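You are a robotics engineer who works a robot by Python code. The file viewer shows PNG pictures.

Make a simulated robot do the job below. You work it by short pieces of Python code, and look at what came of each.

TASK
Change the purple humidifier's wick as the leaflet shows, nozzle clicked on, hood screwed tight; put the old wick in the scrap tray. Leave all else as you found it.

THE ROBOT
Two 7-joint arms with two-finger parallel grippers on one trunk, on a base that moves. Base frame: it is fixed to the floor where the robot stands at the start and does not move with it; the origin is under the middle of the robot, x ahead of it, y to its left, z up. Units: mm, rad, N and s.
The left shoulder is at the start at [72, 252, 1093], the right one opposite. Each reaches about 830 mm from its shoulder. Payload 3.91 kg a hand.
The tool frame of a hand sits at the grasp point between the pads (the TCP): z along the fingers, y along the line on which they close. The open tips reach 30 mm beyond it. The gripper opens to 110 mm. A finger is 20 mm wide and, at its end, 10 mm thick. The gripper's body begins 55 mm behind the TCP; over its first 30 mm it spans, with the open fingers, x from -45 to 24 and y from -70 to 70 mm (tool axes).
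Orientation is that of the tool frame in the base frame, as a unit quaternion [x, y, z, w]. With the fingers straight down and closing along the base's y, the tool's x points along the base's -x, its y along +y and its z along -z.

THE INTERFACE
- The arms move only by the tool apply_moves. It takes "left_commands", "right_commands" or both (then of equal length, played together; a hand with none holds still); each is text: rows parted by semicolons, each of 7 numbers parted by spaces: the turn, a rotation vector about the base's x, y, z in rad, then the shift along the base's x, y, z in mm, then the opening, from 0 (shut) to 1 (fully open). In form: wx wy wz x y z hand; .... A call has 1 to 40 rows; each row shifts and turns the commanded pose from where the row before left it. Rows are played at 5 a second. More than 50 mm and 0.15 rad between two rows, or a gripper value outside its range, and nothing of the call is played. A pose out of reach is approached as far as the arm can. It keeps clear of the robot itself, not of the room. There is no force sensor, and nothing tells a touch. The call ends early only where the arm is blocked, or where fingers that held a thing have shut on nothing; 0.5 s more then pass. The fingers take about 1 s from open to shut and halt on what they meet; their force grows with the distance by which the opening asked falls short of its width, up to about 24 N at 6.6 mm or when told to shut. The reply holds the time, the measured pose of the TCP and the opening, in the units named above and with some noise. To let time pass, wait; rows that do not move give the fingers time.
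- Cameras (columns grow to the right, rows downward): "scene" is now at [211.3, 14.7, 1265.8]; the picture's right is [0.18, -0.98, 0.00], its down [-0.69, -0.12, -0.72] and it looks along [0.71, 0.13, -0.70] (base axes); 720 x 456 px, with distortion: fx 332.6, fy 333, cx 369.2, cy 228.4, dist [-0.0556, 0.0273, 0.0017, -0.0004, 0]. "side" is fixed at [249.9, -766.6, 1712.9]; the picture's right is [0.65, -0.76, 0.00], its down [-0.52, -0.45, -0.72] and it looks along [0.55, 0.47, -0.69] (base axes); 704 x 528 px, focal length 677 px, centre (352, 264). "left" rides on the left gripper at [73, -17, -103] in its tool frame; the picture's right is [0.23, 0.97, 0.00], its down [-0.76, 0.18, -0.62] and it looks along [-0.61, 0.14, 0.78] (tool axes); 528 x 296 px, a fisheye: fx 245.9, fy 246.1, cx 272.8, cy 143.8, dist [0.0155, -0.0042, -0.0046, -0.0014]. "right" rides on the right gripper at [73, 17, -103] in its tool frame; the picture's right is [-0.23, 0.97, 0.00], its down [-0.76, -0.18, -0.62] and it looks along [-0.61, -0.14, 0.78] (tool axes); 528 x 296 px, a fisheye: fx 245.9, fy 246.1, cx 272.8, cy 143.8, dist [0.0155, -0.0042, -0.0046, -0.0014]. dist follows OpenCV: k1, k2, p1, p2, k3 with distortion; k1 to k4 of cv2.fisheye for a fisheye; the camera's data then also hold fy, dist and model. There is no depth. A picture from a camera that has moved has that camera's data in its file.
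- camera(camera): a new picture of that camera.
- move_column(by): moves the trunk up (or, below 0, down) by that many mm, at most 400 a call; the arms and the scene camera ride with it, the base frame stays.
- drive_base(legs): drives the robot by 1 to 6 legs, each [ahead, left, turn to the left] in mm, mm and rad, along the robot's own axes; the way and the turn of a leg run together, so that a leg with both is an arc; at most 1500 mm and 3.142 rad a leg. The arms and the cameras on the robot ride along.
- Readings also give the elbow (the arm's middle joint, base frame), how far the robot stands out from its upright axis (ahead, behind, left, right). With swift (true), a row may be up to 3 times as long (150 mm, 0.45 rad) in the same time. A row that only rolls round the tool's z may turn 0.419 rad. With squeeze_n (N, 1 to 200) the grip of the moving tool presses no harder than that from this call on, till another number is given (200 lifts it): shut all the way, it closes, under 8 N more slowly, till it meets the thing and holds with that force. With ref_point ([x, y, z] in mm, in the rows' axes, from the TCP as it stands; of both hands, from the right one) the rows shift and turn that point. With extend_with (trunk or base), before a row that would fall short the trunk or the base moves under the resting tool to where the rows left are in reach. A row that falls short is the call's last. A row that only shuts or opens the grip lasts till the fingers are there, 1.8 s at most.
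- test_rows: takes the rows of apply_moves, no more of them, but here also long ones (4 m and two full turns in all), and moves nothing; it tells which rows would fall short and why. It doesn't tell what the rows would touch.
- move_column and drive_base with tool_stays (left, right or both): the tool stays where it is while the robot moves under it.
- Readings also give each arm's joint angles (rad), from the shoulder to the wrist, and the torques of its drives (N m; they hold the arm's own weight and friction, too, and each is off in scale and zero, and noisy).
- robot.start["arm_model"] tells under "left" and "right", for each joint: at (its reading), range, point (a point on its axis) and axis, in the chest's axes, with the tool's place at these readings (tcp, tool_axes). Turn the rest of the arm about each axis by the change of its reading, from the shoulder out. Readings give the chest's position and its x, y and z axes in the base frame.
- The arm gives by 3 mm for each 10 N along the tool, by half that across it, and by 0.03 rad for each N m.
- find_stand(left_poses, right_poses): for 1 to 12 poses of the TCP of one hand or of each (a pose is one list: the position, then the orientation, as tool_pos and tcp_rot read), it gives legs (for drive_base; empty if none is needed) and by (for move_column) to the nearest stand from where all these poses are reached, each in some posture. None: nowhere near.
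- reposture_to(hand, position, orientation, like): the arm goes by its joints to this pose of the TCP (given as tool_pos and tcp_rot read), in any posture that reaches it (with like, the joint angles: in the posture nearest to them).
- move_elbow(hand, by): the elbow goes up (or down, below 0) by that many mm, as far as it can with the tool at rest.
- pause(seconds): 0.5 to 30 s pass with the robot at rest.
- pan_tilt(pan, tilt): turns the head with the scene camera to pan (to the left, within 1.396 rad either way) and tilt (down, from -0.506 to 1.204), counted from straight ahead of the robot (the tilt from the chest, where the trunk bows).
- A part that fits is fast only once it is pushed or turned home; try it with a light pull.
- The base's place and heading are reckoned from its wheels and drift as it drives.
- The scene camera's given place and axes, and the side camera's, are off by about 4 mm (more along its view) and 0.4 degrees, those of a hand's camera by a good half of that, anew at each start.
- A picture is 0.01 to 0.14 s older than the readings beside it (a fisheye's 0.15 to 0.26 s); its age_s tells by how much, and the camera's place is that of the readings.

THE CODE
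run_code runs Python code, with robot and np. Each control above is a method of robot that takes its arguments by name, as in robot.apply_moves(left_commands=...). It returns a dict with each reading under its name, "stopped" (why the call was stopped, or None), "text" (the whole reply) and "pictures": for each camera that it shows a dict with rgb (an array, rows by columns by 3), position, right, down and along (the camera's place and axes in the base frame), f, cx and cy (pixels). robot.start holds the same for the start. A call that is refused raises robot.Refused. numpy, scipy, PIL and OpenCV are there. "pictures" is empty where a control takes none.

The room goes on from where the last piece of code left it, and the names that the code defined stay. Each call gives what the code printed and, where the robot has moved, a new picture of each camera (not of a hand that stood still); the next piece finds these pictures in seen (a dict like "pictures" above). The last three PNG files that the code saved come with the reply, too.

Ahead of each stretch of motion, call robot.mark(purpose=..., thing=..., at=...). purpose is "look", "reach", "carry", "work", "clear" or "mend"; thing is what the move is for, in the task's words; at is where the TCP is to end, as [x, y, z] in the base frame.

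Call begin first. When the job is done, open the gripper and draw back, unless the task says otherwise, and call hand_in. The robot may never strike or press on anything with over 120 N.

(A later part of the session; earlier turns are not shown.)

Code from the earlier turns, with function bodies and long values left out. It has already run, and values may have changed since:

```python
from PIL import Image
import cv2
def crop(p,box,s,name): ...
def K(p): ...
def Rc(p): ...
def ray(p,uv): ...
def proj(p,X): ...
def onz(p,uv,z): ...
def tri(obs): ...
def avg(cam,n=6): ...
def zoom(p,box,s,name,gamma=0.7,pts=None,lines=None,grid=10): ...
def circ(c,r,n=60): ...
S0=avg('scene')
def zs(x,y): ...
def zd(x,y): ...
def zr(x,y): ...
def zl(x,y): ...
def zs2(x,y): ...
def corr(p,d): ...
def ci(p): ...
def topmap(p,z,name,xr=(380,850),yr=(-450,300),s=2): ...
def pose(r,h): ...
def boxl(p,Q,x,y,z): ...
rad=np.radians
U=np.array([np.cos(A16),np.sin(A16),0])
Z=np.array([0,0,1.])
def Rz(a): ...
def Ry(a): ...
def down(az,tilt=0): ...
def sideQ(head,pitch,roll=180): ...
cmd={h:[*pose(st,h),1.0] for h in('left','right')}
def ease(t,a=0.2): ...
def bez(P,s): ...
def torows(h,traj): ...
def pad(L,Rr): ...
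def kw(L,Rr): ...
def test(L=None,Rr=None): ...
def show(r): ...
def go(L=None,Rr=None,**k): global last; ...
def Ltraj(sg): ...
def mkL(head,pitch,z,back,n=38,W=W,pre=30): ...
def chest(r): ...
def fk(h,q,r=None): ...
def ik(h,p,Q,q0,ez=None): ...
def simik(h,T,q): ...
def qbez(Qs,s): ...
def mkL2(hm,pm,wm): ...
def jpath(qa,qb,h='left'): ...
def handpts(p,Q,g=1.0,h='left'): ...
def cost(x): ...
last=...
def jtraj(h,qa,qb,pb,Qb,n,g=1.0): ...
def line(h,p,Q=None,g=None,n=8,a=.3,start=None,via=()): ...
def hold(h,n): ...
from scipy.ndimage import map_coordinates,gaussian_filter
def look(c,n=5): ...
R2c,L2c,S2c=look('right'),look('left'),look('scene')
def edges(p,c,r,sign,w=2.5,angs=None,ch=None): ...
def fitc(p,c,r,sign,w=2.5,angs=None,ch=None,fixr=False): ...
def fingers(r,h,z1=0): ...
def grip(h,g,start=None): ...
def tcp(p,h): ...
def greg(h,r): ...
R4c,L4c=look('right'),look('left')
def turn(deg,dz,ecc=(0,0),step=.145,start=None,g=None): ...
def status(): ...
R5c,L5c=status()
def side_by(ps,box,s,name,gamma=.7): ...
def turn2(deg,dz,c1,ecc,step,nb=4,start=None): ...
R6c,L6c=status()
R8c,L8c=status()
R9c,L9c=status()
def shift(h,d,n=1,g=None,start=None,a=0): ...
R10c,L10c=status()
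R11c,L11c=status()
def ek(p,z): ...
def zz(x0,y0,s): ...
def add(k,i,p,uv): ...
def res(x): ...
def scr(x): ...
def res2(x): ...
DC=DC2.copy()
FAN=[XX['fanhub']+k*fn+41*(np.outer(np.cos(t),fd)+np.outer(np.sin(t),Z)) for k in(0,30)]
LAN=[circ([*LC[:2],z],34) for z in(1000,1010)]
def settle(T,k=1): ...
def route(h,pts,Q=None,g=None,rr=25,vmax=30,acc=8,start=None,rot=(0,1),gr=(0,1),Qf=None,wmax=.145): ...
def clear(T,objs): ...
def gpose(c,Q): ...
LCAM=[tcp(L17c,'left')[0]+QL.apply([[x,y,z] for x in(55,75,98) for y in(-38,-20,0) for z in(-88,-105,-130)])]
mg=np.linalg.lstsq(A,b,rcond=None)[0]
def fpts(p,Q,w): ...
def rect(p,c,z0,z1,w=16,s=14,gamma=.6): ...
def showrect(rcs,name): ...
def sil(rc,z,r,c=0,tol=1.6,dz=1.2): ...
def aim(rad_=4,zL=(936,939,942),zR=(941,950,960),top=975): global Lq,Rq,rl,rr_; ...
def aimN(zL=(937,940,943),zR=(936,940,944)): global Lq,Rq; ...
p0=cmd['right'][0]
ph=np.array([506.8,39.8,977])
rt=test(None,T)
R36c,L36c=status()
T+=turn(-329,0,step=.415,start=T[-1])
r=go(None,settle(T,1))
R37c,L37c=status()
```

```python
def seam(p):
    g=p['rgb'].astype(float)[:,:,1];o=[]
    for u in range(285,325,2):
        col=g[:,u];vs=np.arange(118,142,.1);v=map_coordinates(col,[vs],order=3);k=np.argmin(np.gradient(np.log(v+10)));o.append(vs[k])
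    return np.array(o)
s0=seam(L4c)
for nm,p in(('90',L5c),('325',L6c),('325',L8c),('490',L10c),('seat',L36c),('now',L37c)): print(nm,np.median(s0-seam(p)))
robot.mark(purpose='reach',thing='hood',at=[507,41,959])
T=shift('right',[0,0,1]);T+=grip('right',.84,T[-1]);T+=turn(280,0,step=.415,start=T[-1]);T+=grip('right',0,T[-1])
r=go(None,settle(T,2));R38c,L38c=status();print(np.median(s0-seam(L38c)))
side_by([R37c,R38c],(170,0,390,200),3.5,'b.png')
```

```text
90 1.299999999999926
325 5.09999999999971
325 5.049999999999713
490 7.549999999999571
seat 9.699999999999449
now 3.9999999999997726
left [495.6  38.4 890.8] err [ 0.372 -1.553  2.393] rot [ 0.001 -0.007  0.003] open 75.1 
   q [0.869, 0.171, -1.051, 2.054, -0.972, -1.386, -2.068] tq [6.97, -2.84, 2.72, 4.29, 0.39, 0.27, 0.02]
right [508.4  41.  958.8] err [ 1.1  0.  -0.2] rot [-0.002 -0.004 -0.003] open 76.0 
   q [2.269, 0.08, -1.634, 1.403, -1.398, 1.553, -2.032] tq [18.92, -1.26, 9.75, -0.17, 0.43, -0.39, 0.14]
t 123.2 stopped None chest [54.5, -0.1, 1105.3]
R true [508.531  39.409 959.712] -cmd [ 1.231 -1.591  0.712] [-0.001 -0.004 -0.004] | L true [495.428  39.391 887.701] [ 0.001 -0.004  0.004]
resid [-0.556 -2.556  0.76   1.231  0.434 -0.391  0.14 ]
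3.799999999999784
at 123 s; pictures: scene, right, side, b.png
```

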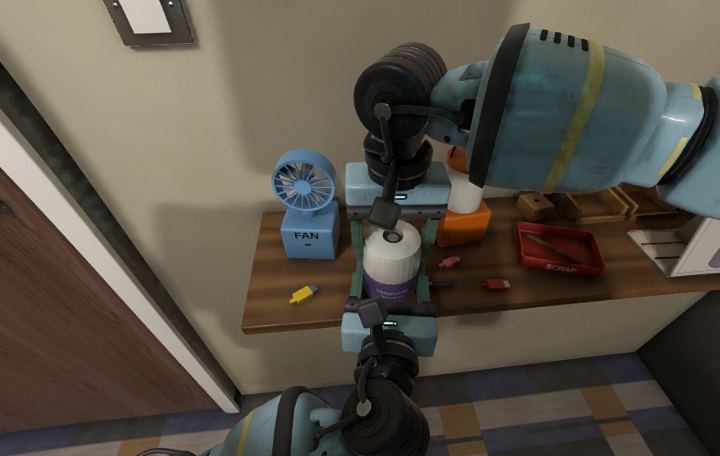

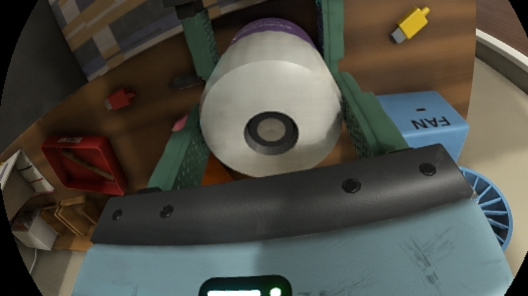

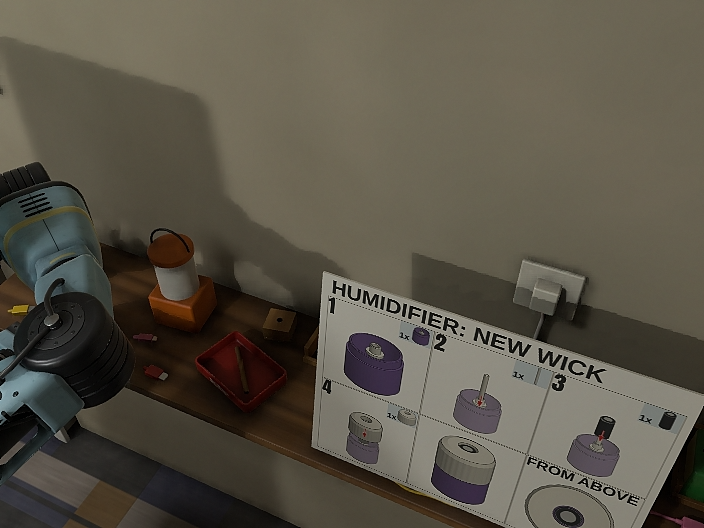

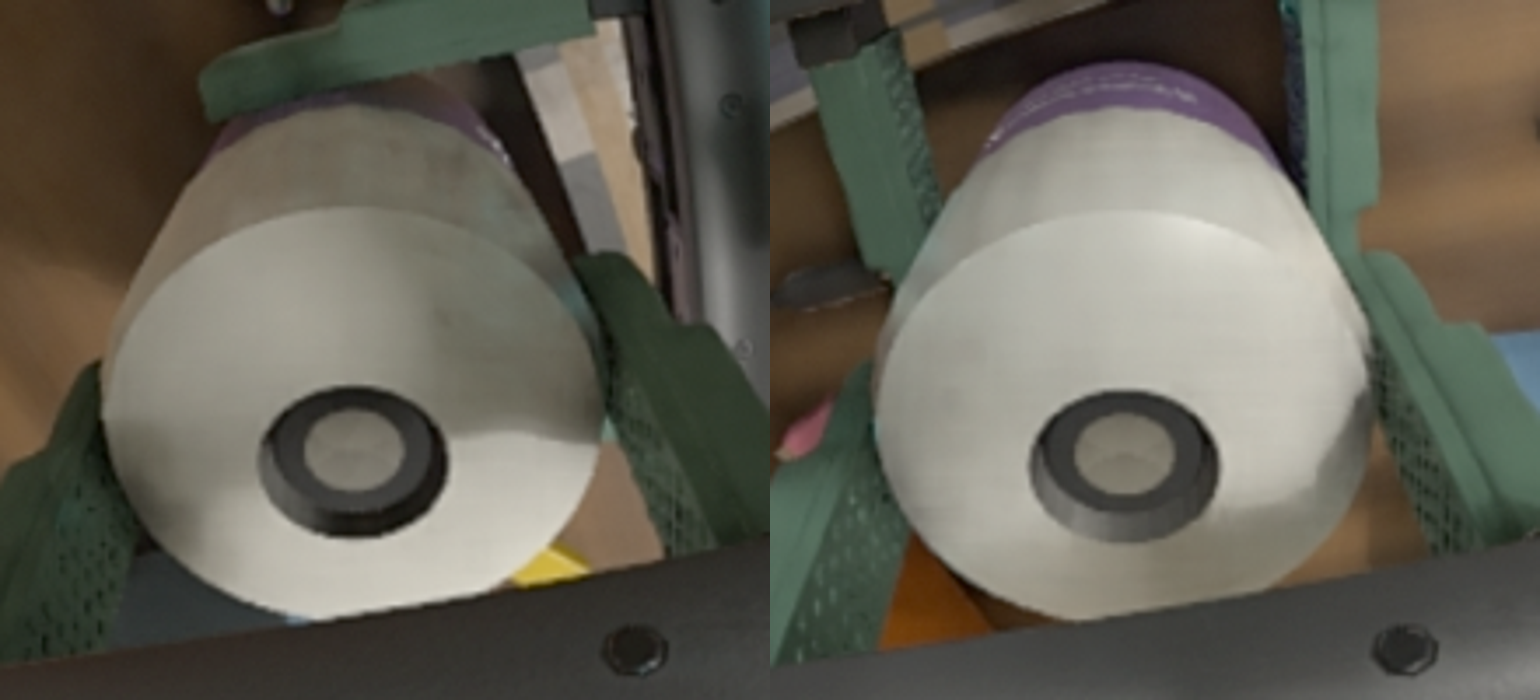

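```python
def textshift(p):
    a=L38c['rgb'][143:178,236:325].astype(np.float32).mean(2);b=p['rgb'][143:178,236:325].astype(np.float32).mean(2)
    return np.round(cv2.phaseCorrelate(a,b,cv2.createHanningWindow(a.shape[::-1],cv2.CV_32F))[0],2)
def chk():
    global Lq
    Lq=look('left',3);err=(pose(last,'right')[1]*cmd['right'][1].inv()).as_rotvec()[2]
    print('   >> turned',tot,'gap',np.median(s0-seam(Lq)).round(2),'tq7',last['right_joint torques'][6],'lag',err.round(3),'text',textshift(Lq))
    return abs(last['right_joint torques'][6]-.1),abs(textshift(Lq)[0])
robot.mark(purpose='work',thing='hood',at=[507,41,957])
T=shift('right',[0,-.5,-2]);T+=turn(-228,0,step=.4,start=T[-1]);tot=228
r=go(None,T);tq,sl=chk()
while tq<.35 and sl<1 and tot<280 and not last['stopped']:
    r=go(None,turn(-8,0,step=.15));tot+=8;tq,sl=chk()
side_by([L4c,Lq],(190,0,410,200),3.5,'c.png')
```

```text
left [495.7  39.5 889.9] err [ 0.472 -0.453  1.493] rot [ 0.    -0.005 -0.028] open 75.5 
   q [0.874, 0.185, -1.047, 2.073, -0.942, -1.367, -2.079] tq [7.43, -3.78, 3.1, 4.69, -0.43, -0.25, 0.02]
right [504.7  39.  958.6] err [-2.6 -1.5  1.6] rot [0.001 0.004 0.03 ] open 75.5 
   q [2.508, 0.033, -1.946, 1.414, -1.091, 1.309, 1.834] tq [17.77, 2.38, 7.43, -4.81, 0.05, -0.29, 1.34]
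t 126.0 stopped None chest [54.4, 0.3, 1101.4]
   >> turned 228 gap -1.1 tq7 1.34 lag 0.03 text [-12.35  -2.01]
at 126 s; pictures: scene, right, side, c.png
```

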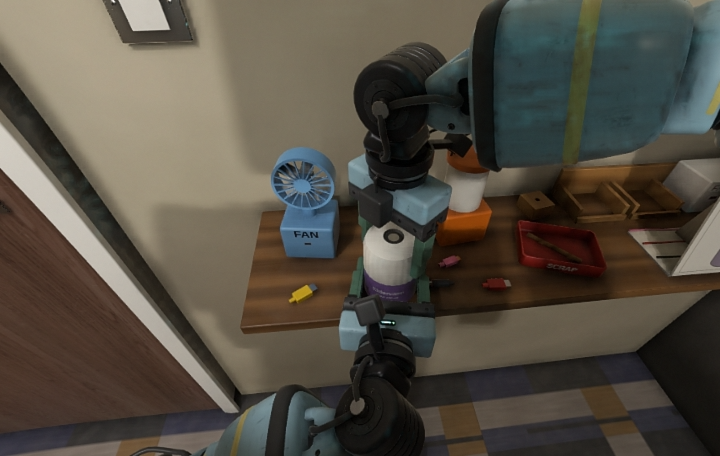

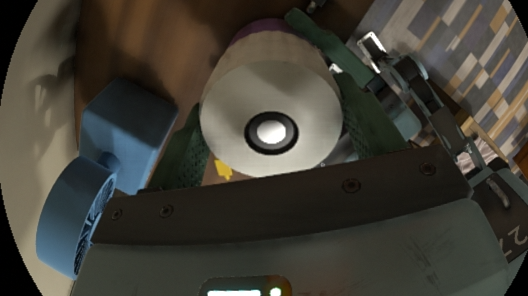

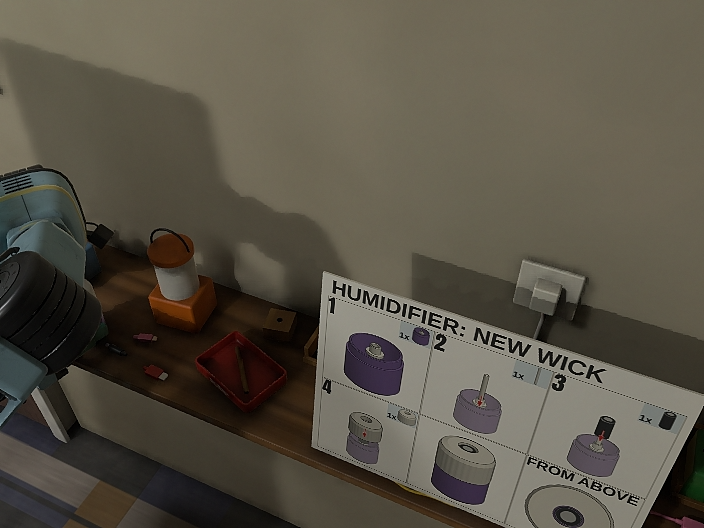

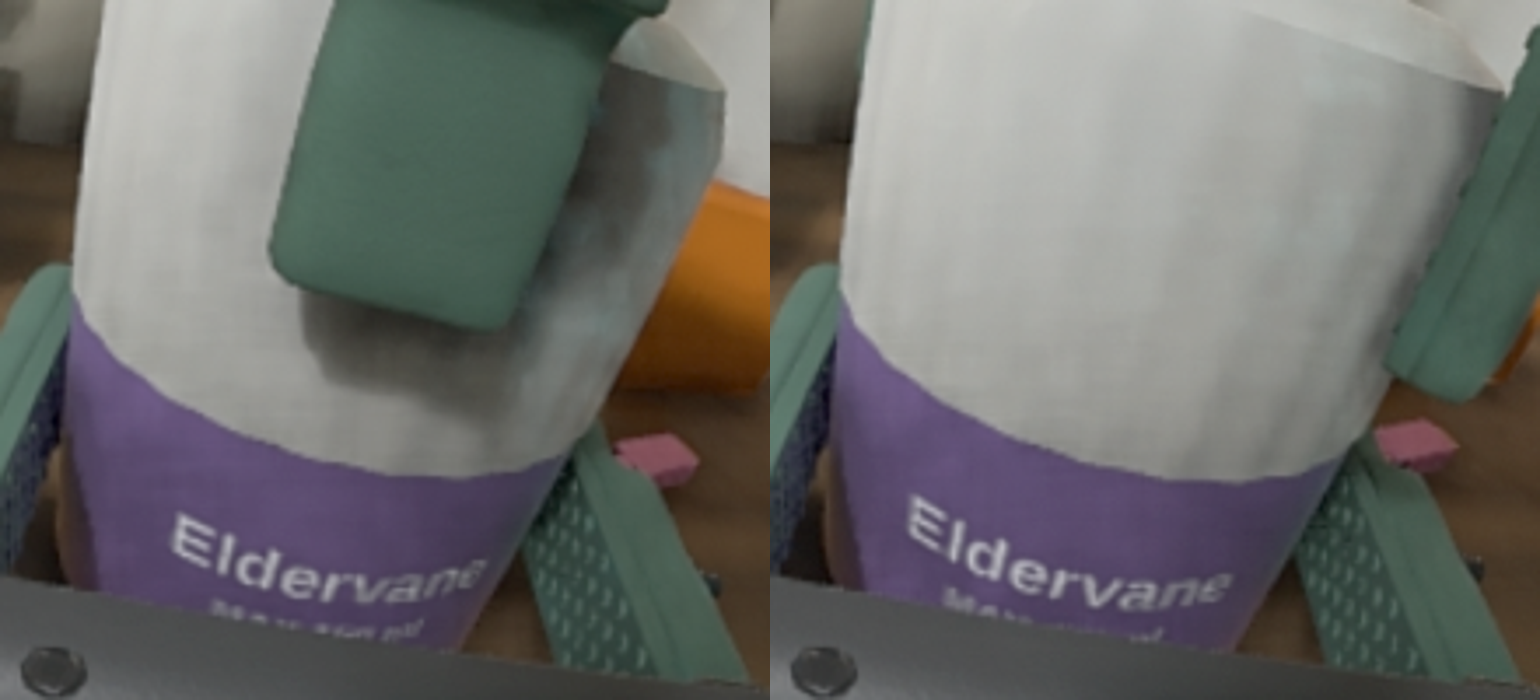

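```python
robot.mark(purpose='clear',thing="purple humidifier's tank",at=cmd['left'][0].round().tolist())
r=go(settle(grip('left',.9)),None);R39c,L39c=status()
def unwrap(p,c,z0=880,z1=905):
    a=rad(np.arange(130,250,.25));zs_=np.arange(z1,z0,-.15);Aa,Zz=np.meshgrid(a,zs_)
    uv=proj(p,np.c_[c[0]+38*np.cos(Aa.ravel()),c[1]+38*np.sin(Aa.ravel()),Zz.ravel()]).astype(np.float32)
    return cv2.remap(p['rgb'],uv[:,0].reshape(Aa.shape),uv[:,1].reshape(Aa.shape),cv2.INTER_CUBIC)
L2n=corr(L2c['raw'],DC[2]);cN=onz(L39c,np.array([297.6,53.5]),927);print(cN,fitc(R39c,[507,40,961.5],7,-1,w=3))
Image.fromarray(np.vstack([unwrap(L2n,[591.8,53.8]),unwrap(L39c,cN)])).resize((1440,1000)).save('a.png')
side_by([R4c,R39c],(170,0,390,200),3.5,'b.png');side_by([L4c,L39c],(190,0,410,200),3.5,'c.png')
```

```text
left [494.7  39.2 888.1] err [-0.528 -0.753 -0.307] rot [ 0.001 -0.003  0.   ] open 99.6 
   q [0.871, 0.171, -1.049, 2.059, -0.967, -1.384, -2.072] tq [8.69, -4.15, 3.96, 5.95, -1.12, 0.36, -0.06]
right [505.4  40.7 958.2] err [-1.9  0.2  1.2] rot [ 0.001  0.004 -0.004] open 75.5 
   q [2.51, 0.03, -1.95, 1.407, -1.087, 1.307, 1.866] tq [17.94, 2.4, 8.11, -2.62, -0.12, 0.17, 0.08]
t 126.7 stopped None chest [54.6, 0.4, 1101.4]
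R true [507.632  39.613 958.273] -cmd [ 0.332 -0.887  1.273] [ 0.002  0.001 -0.004] | L true [495.571  38.37  886.14 ] [ 0.002 -0.003 -0.001]
resid [-1.028 -0.756  0.275  1.081 -0.122  0.171  0.08 ]
[500.839  39.91  927.   ] (array([507.724,  39.705, 961.5  ]), np.float64(7.081088912815957), np.float64(0.0200641964311985))
at 127 s; pictures: scene, left, side, a.png, b.png, c.png
```

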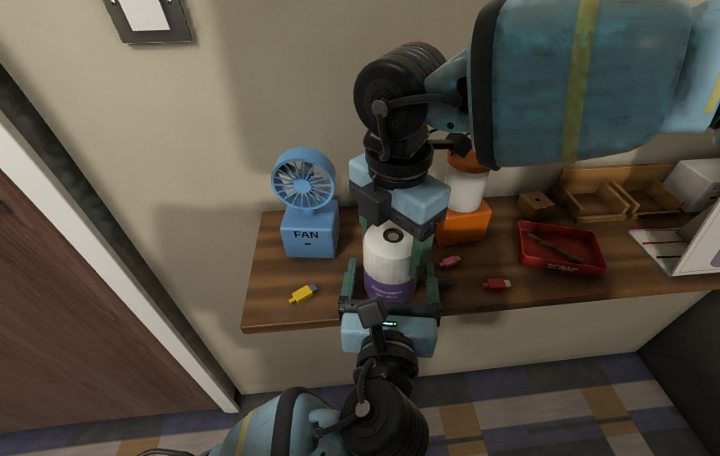

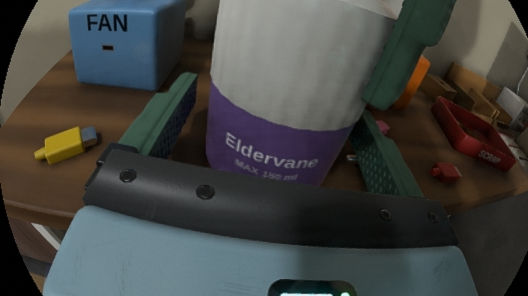

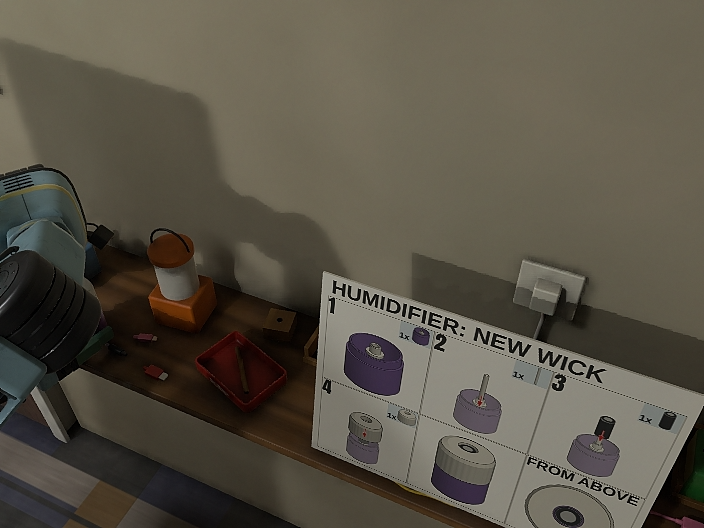

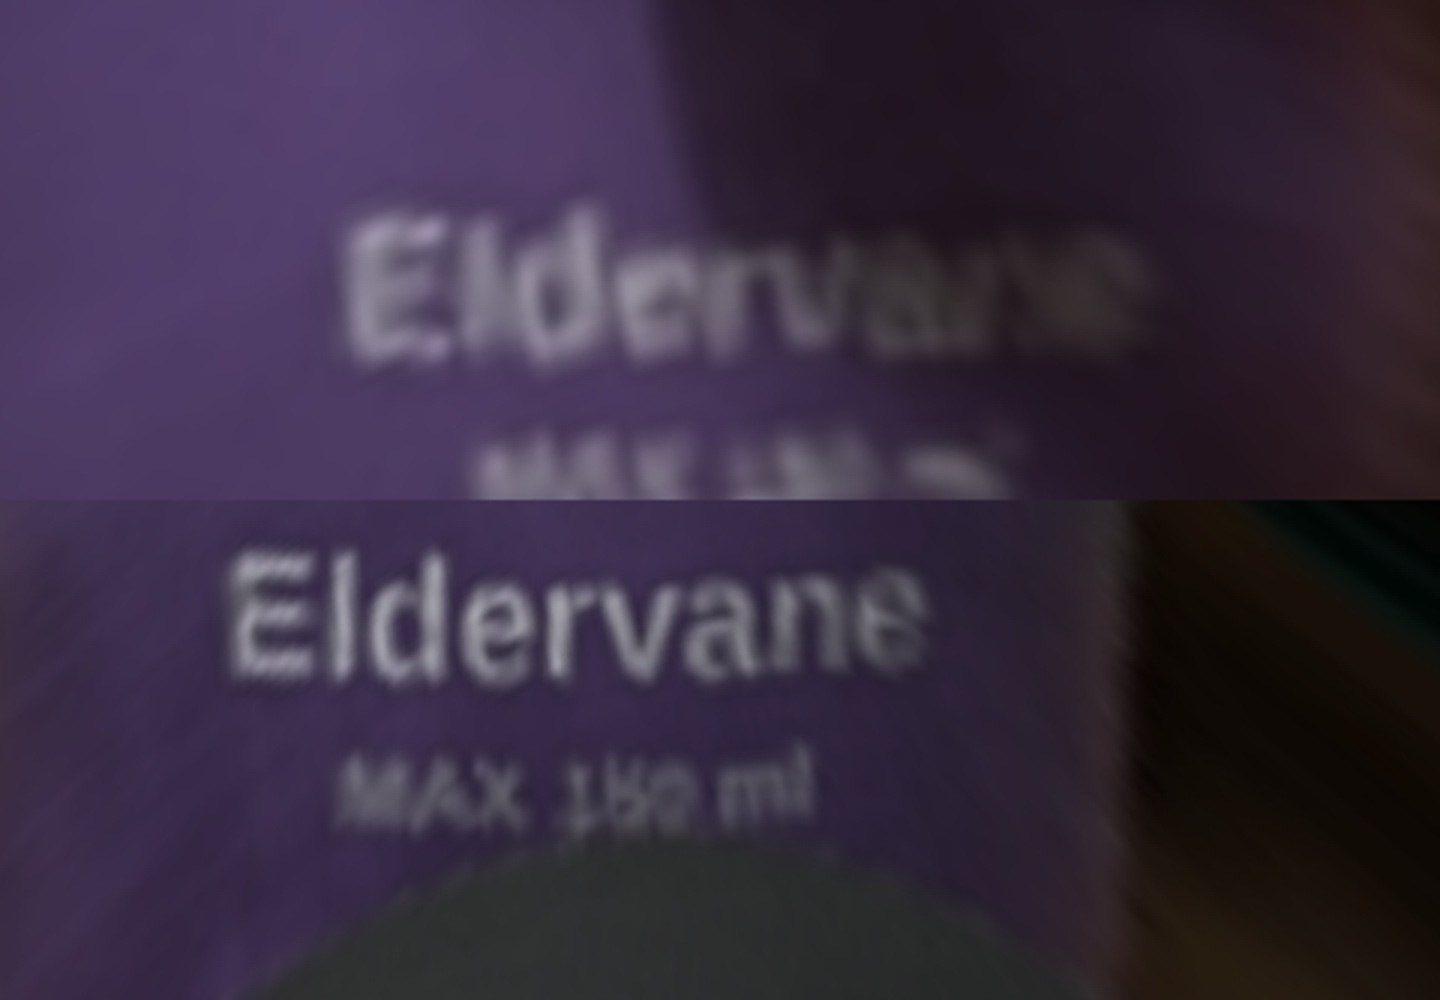

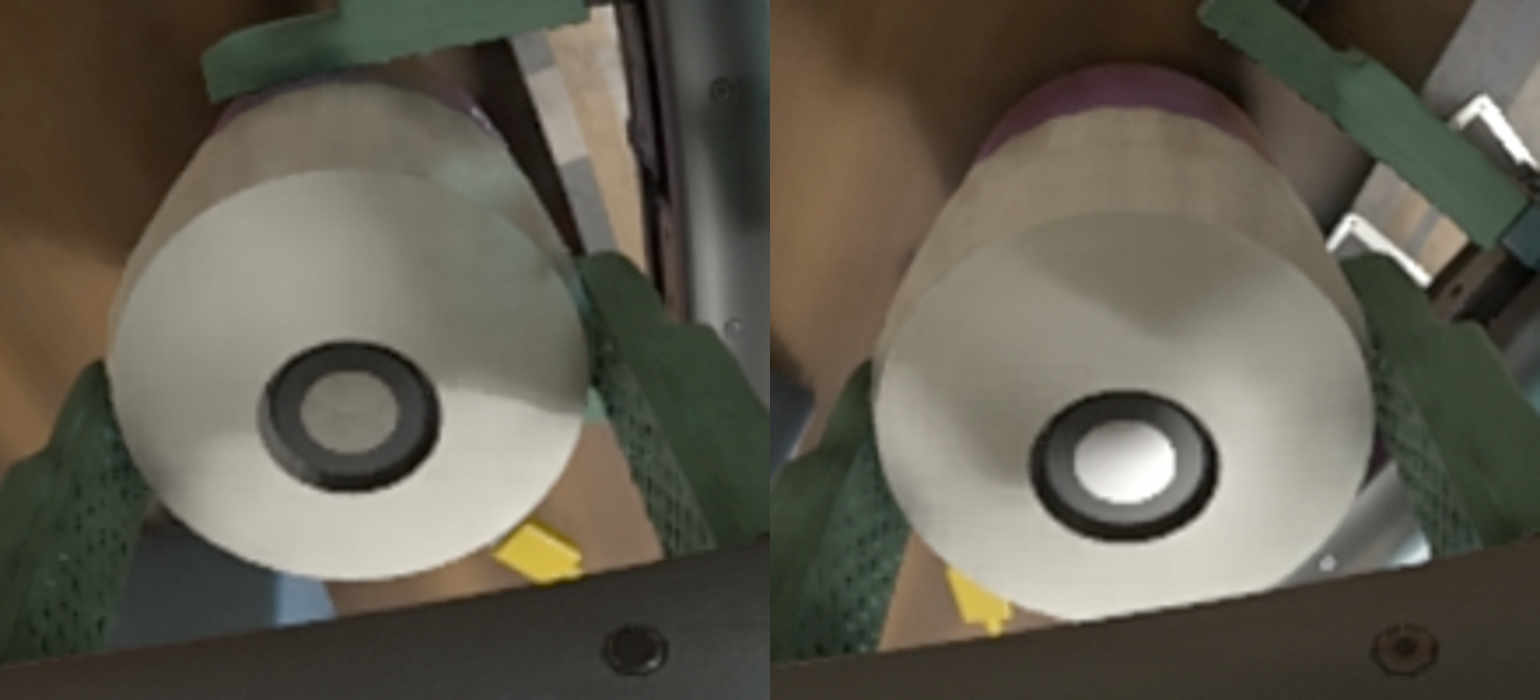

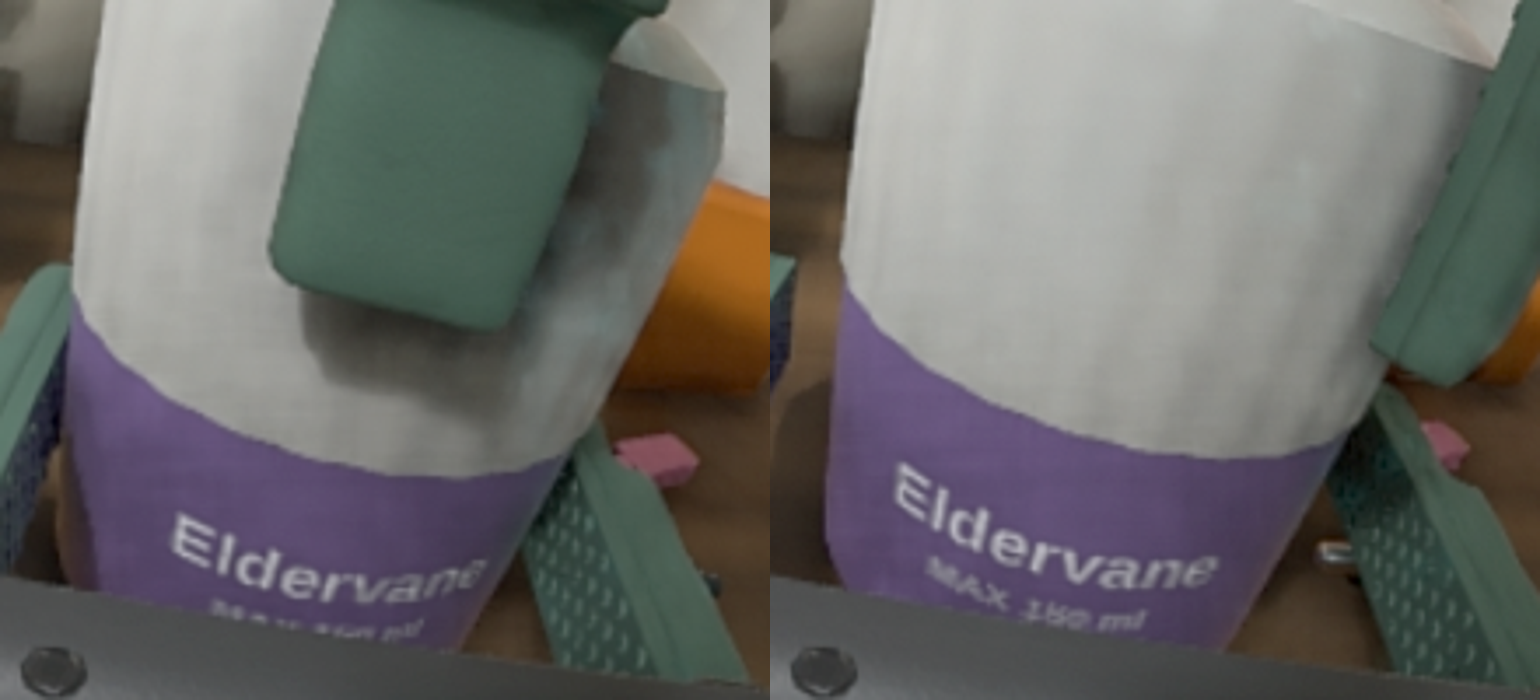

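```python
p0=cmd['right'][0];pB=np.array([591.5,54.0,964])
TR=route('right',[p0+16*Z,[*pB[:2],p0[2]+16],pB],Q=down(-23),rr=[10,8],vmax=14,acc=3,rot=(.15,.85))
B=np.vstack([t[0]+t[1].apply([[x,y,z] for x in(60,100) for y in(0,38) for z in(-88,-140)]+[[24,y,-55] for y in(-65,65)]) for t in TR])
print(len(TR),clear(TR+[(pB-7*Z,down(-23),.85)],(LAN,FAN)),(B@U).max())
pLend=cmd['left'][0]+[-75,10,20]
TL=hold('left',3)+line('left',pLend,g=1.0,n=len(TR)-3,a=.35,via=[cmd['left'][0]+[-45,-4,0]])
rt=test(TL,TR)
if 'every row is in reach' in rt['text'] and (B@U).max()<675:
    robot.mark(purpose='carry',thing='purple humidifier',at=[592,54,957])
    r=go(TL,settle(TR));R40c,L40c=status()
    side_by([R39c,R40c],(170,0,390,200),3.5,'b.png')
    zoom(L40c,(200,0,350,120),8,'a.png',lines=[circ([591.8,53.8,910],38.7)]);zoom(L2n,(200,0,350,120),8,'c.png',lines=[circ([591.8,53.8,910],38.7)])
```

```text
13 [36. 22.] 660.5736836744481
every row is in reach
left [422.6  48.7 907.4] err [ 2.372 -1.253 -1.007] rot [-0.001 -0.    -0.004] open 108.4 
   q [0.764, 0.202, -1.15, 2.276, -1.086, -1.506, -2.164] tq [6.75, -3.27, 3.06, 5.98, -0.97, 0.57, -0.07]
right [593.2  54.1 965.1] err [1.7 0.1 1.1] rot [ 0.     0.002 -0.003] open 75.5 
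   q [2.377, -0.145, -1.916, 0.859, -1.108, 1.473, 1.337] tq [22.71, 2.09, 7.3, -2.31, 0.18, 0.13, 0.06]
t 130.1 stopped None chest [54.9, 0.4, 1101.9]
R true [591.801  51.965 964.343] -cmd [ 0.301 -2.035  0.343] [-0.     0.001 -0.004] | L true [420.021  50.081 904.326] [ 0.    -0.003 -0.002]
resid [ 1.434 -0.58   1.083  1.232  0.178  0.13   0.06 ]
at 130 s; pictures: scene, right, left, side, b.png, a.png, c.png
```

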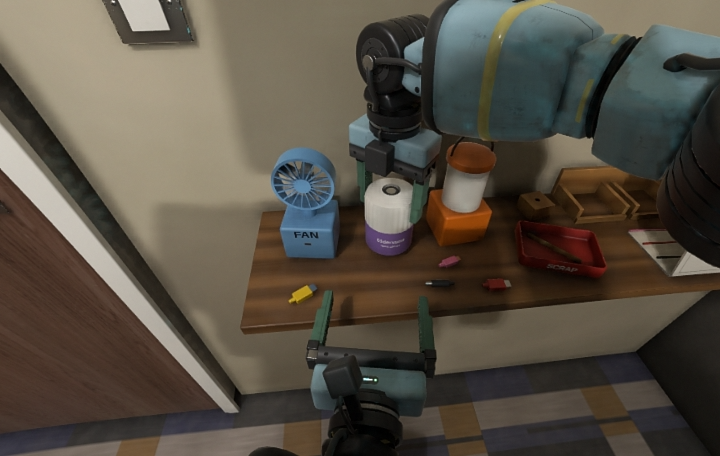

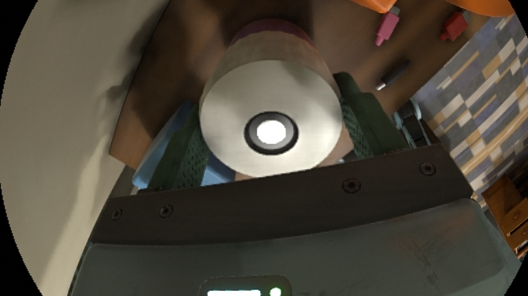

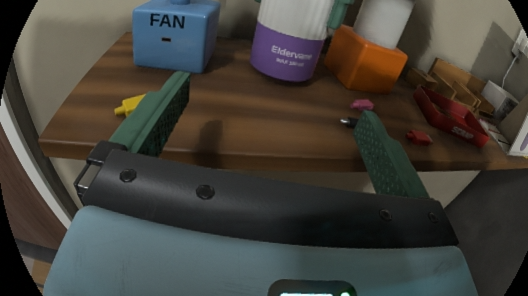

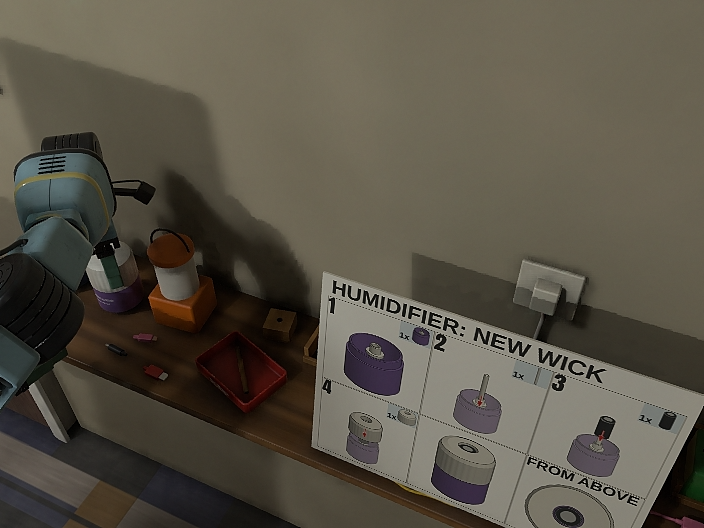

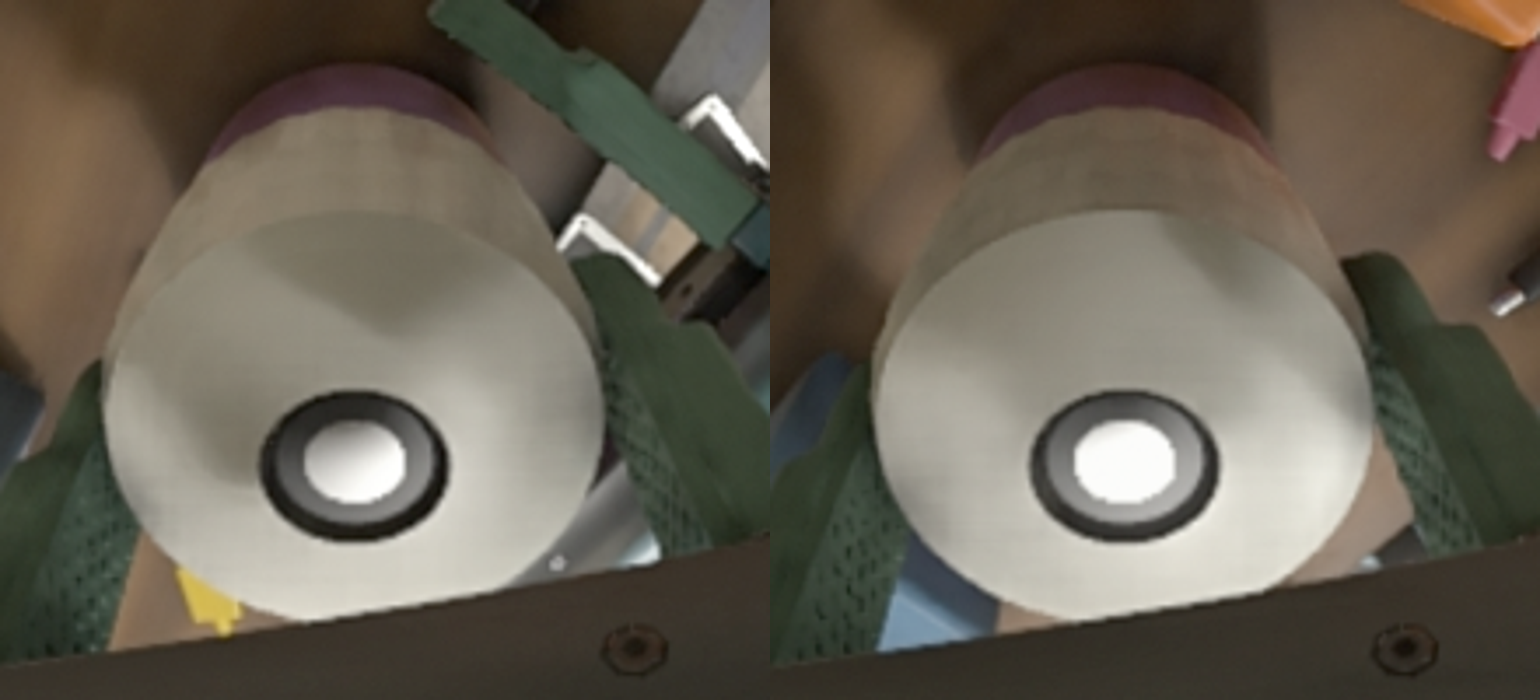

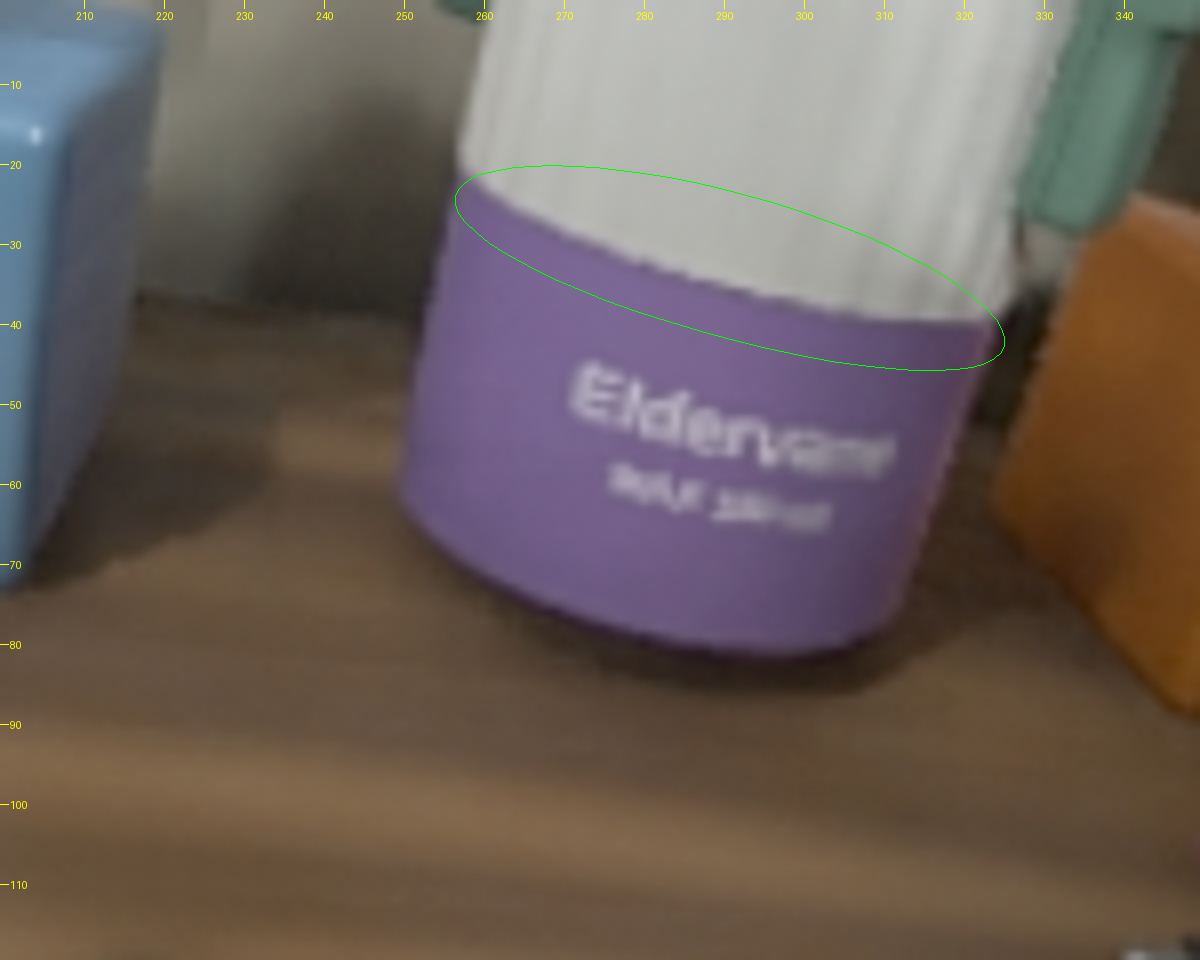

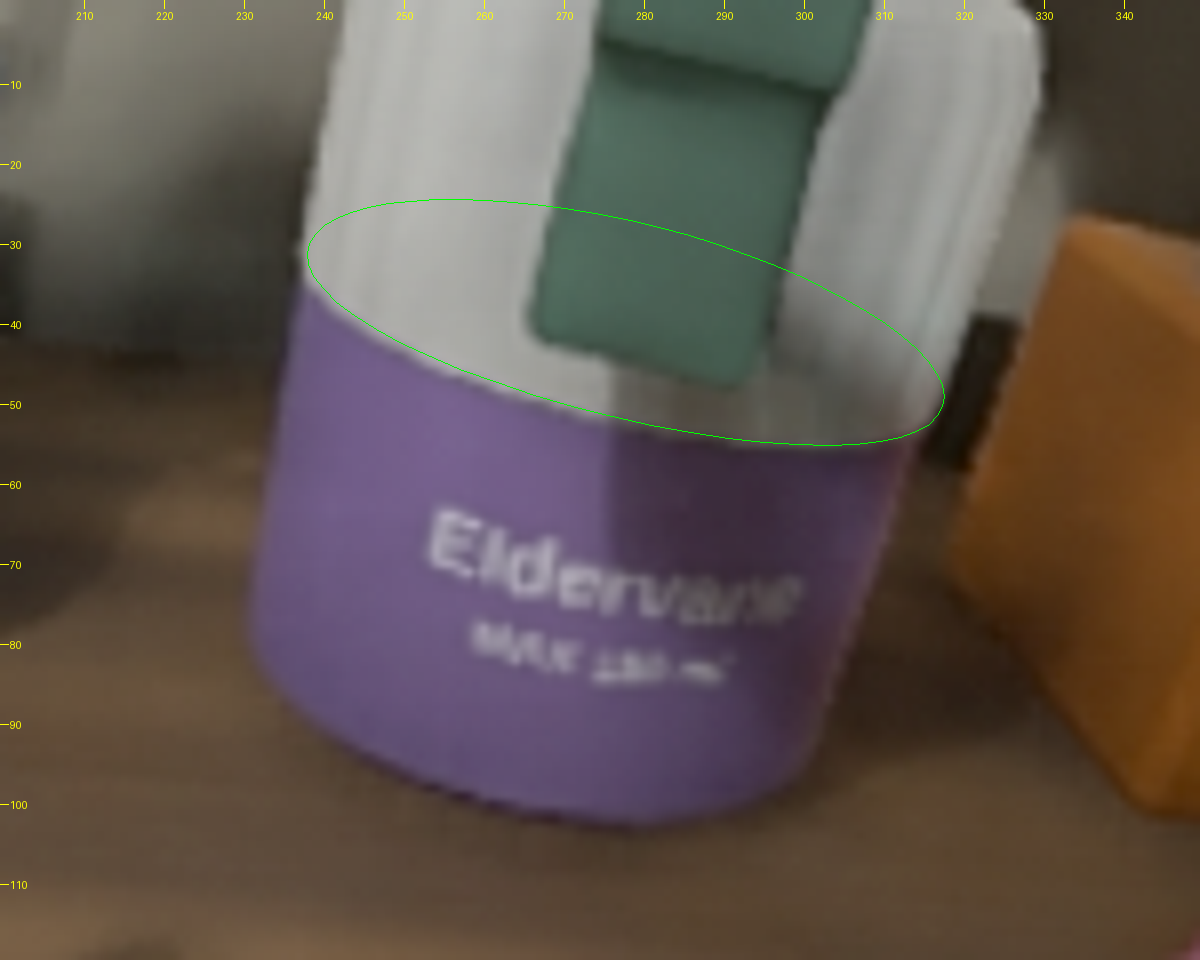

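```python
r=go(None,settle(shift('right',[0,0,-8.5],n=4,a=.4)))
print('resid',last['right_joint torques']-greg('right',last)@mg)
T=grip('right',.9);p0=cmd['right'][0]
T+=route('right',[[*p0[:2],1045],[490,-30,1085]],g=1.0,rr=35,vmax=28,acc=6,gr=(.5,1),start=T[-1])
print(clear(T,(LAN,FAN)));rt=test(None,T)
if 'every row is in reach' in rt['text']:
    robot.mark(purpose='clear',thing='purple humidifier',at=[490,-30,1085])
    r=go(None,settle(T))
    Sf,Df,Lf=look('scene'),look('side'),look('left')
    ims=[np.array(Image.fromarray((255*(p['rgb']/255.)**.7).astype(np.uint8)).crop((230,120,720,340)).resize((1470,660),Image.BICUBIC)) for p in(S0,Sf)]
    Image.fromarray(np.vstack(ims)).save('a.png')
    side_by([S0,Sf],(350,170,430,270),9,'b.png');zoom(Lf,(200,0,350,120),8,'c.png')
```

```text
left [422.6  48.6 907.5] err [ 2.372 -1.353 -0.907] rot [-0.001 -0.    -0.004] open 108.4 
   q [0.764, 0.202, -1.15, 2.276, -1.086, -1.506, -2.164] tq [6.71, -3.3, 3.24, 5.9, -0.96, 0.56, -0.02]
right [590.9  54.4 958.9] err [-0.6  0.4  3.4] rot [ 0.002  0.002 -0.006] open 75.5 
   q [2.368, -0.14, -1.92, 0.873, -1.115, 1.459, 1.346] tq [20.46, 1.86, 6.66, -2.57, 0.19, 0.26, 0.18]
t 131.2 stopped None chest [53.8, 0.8, 1102.7]
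resid [-0.827 -0.713  0.36   0.931  0.188  0.261  0.18 ]
[34. 21.]
every row is in reach
left [420.7  49.3 905.6] err [ 0.472 -0.653 -2.807] rot [-0.001 -0.    -0.001] open 108.4 
   q [0.763, 0.204, -1.152, 2.276, -1.089, -1.506, -2.164] tq [6.72, -3.85, 2.95, 5.84, -0.97, 0.53, -0.08]
right [ 489.4  -30.4 1086.6] err [-0.6 -0.4  1.6] rot [ 0.002 -0.    -0.006] open 108.4 
   q [2.697, 0.248, -1.82, 1.515, -0.991, 1.527, 1.587] tq [17.64, 1.55, 8.72, -3.39, 0.17, 0.25, 0.13]
t 134.8 stopped None chest [53.8, 0.7, 1103.2]
at 135 s; pictures: scene, right, side, a.png, b.png, c.png
```

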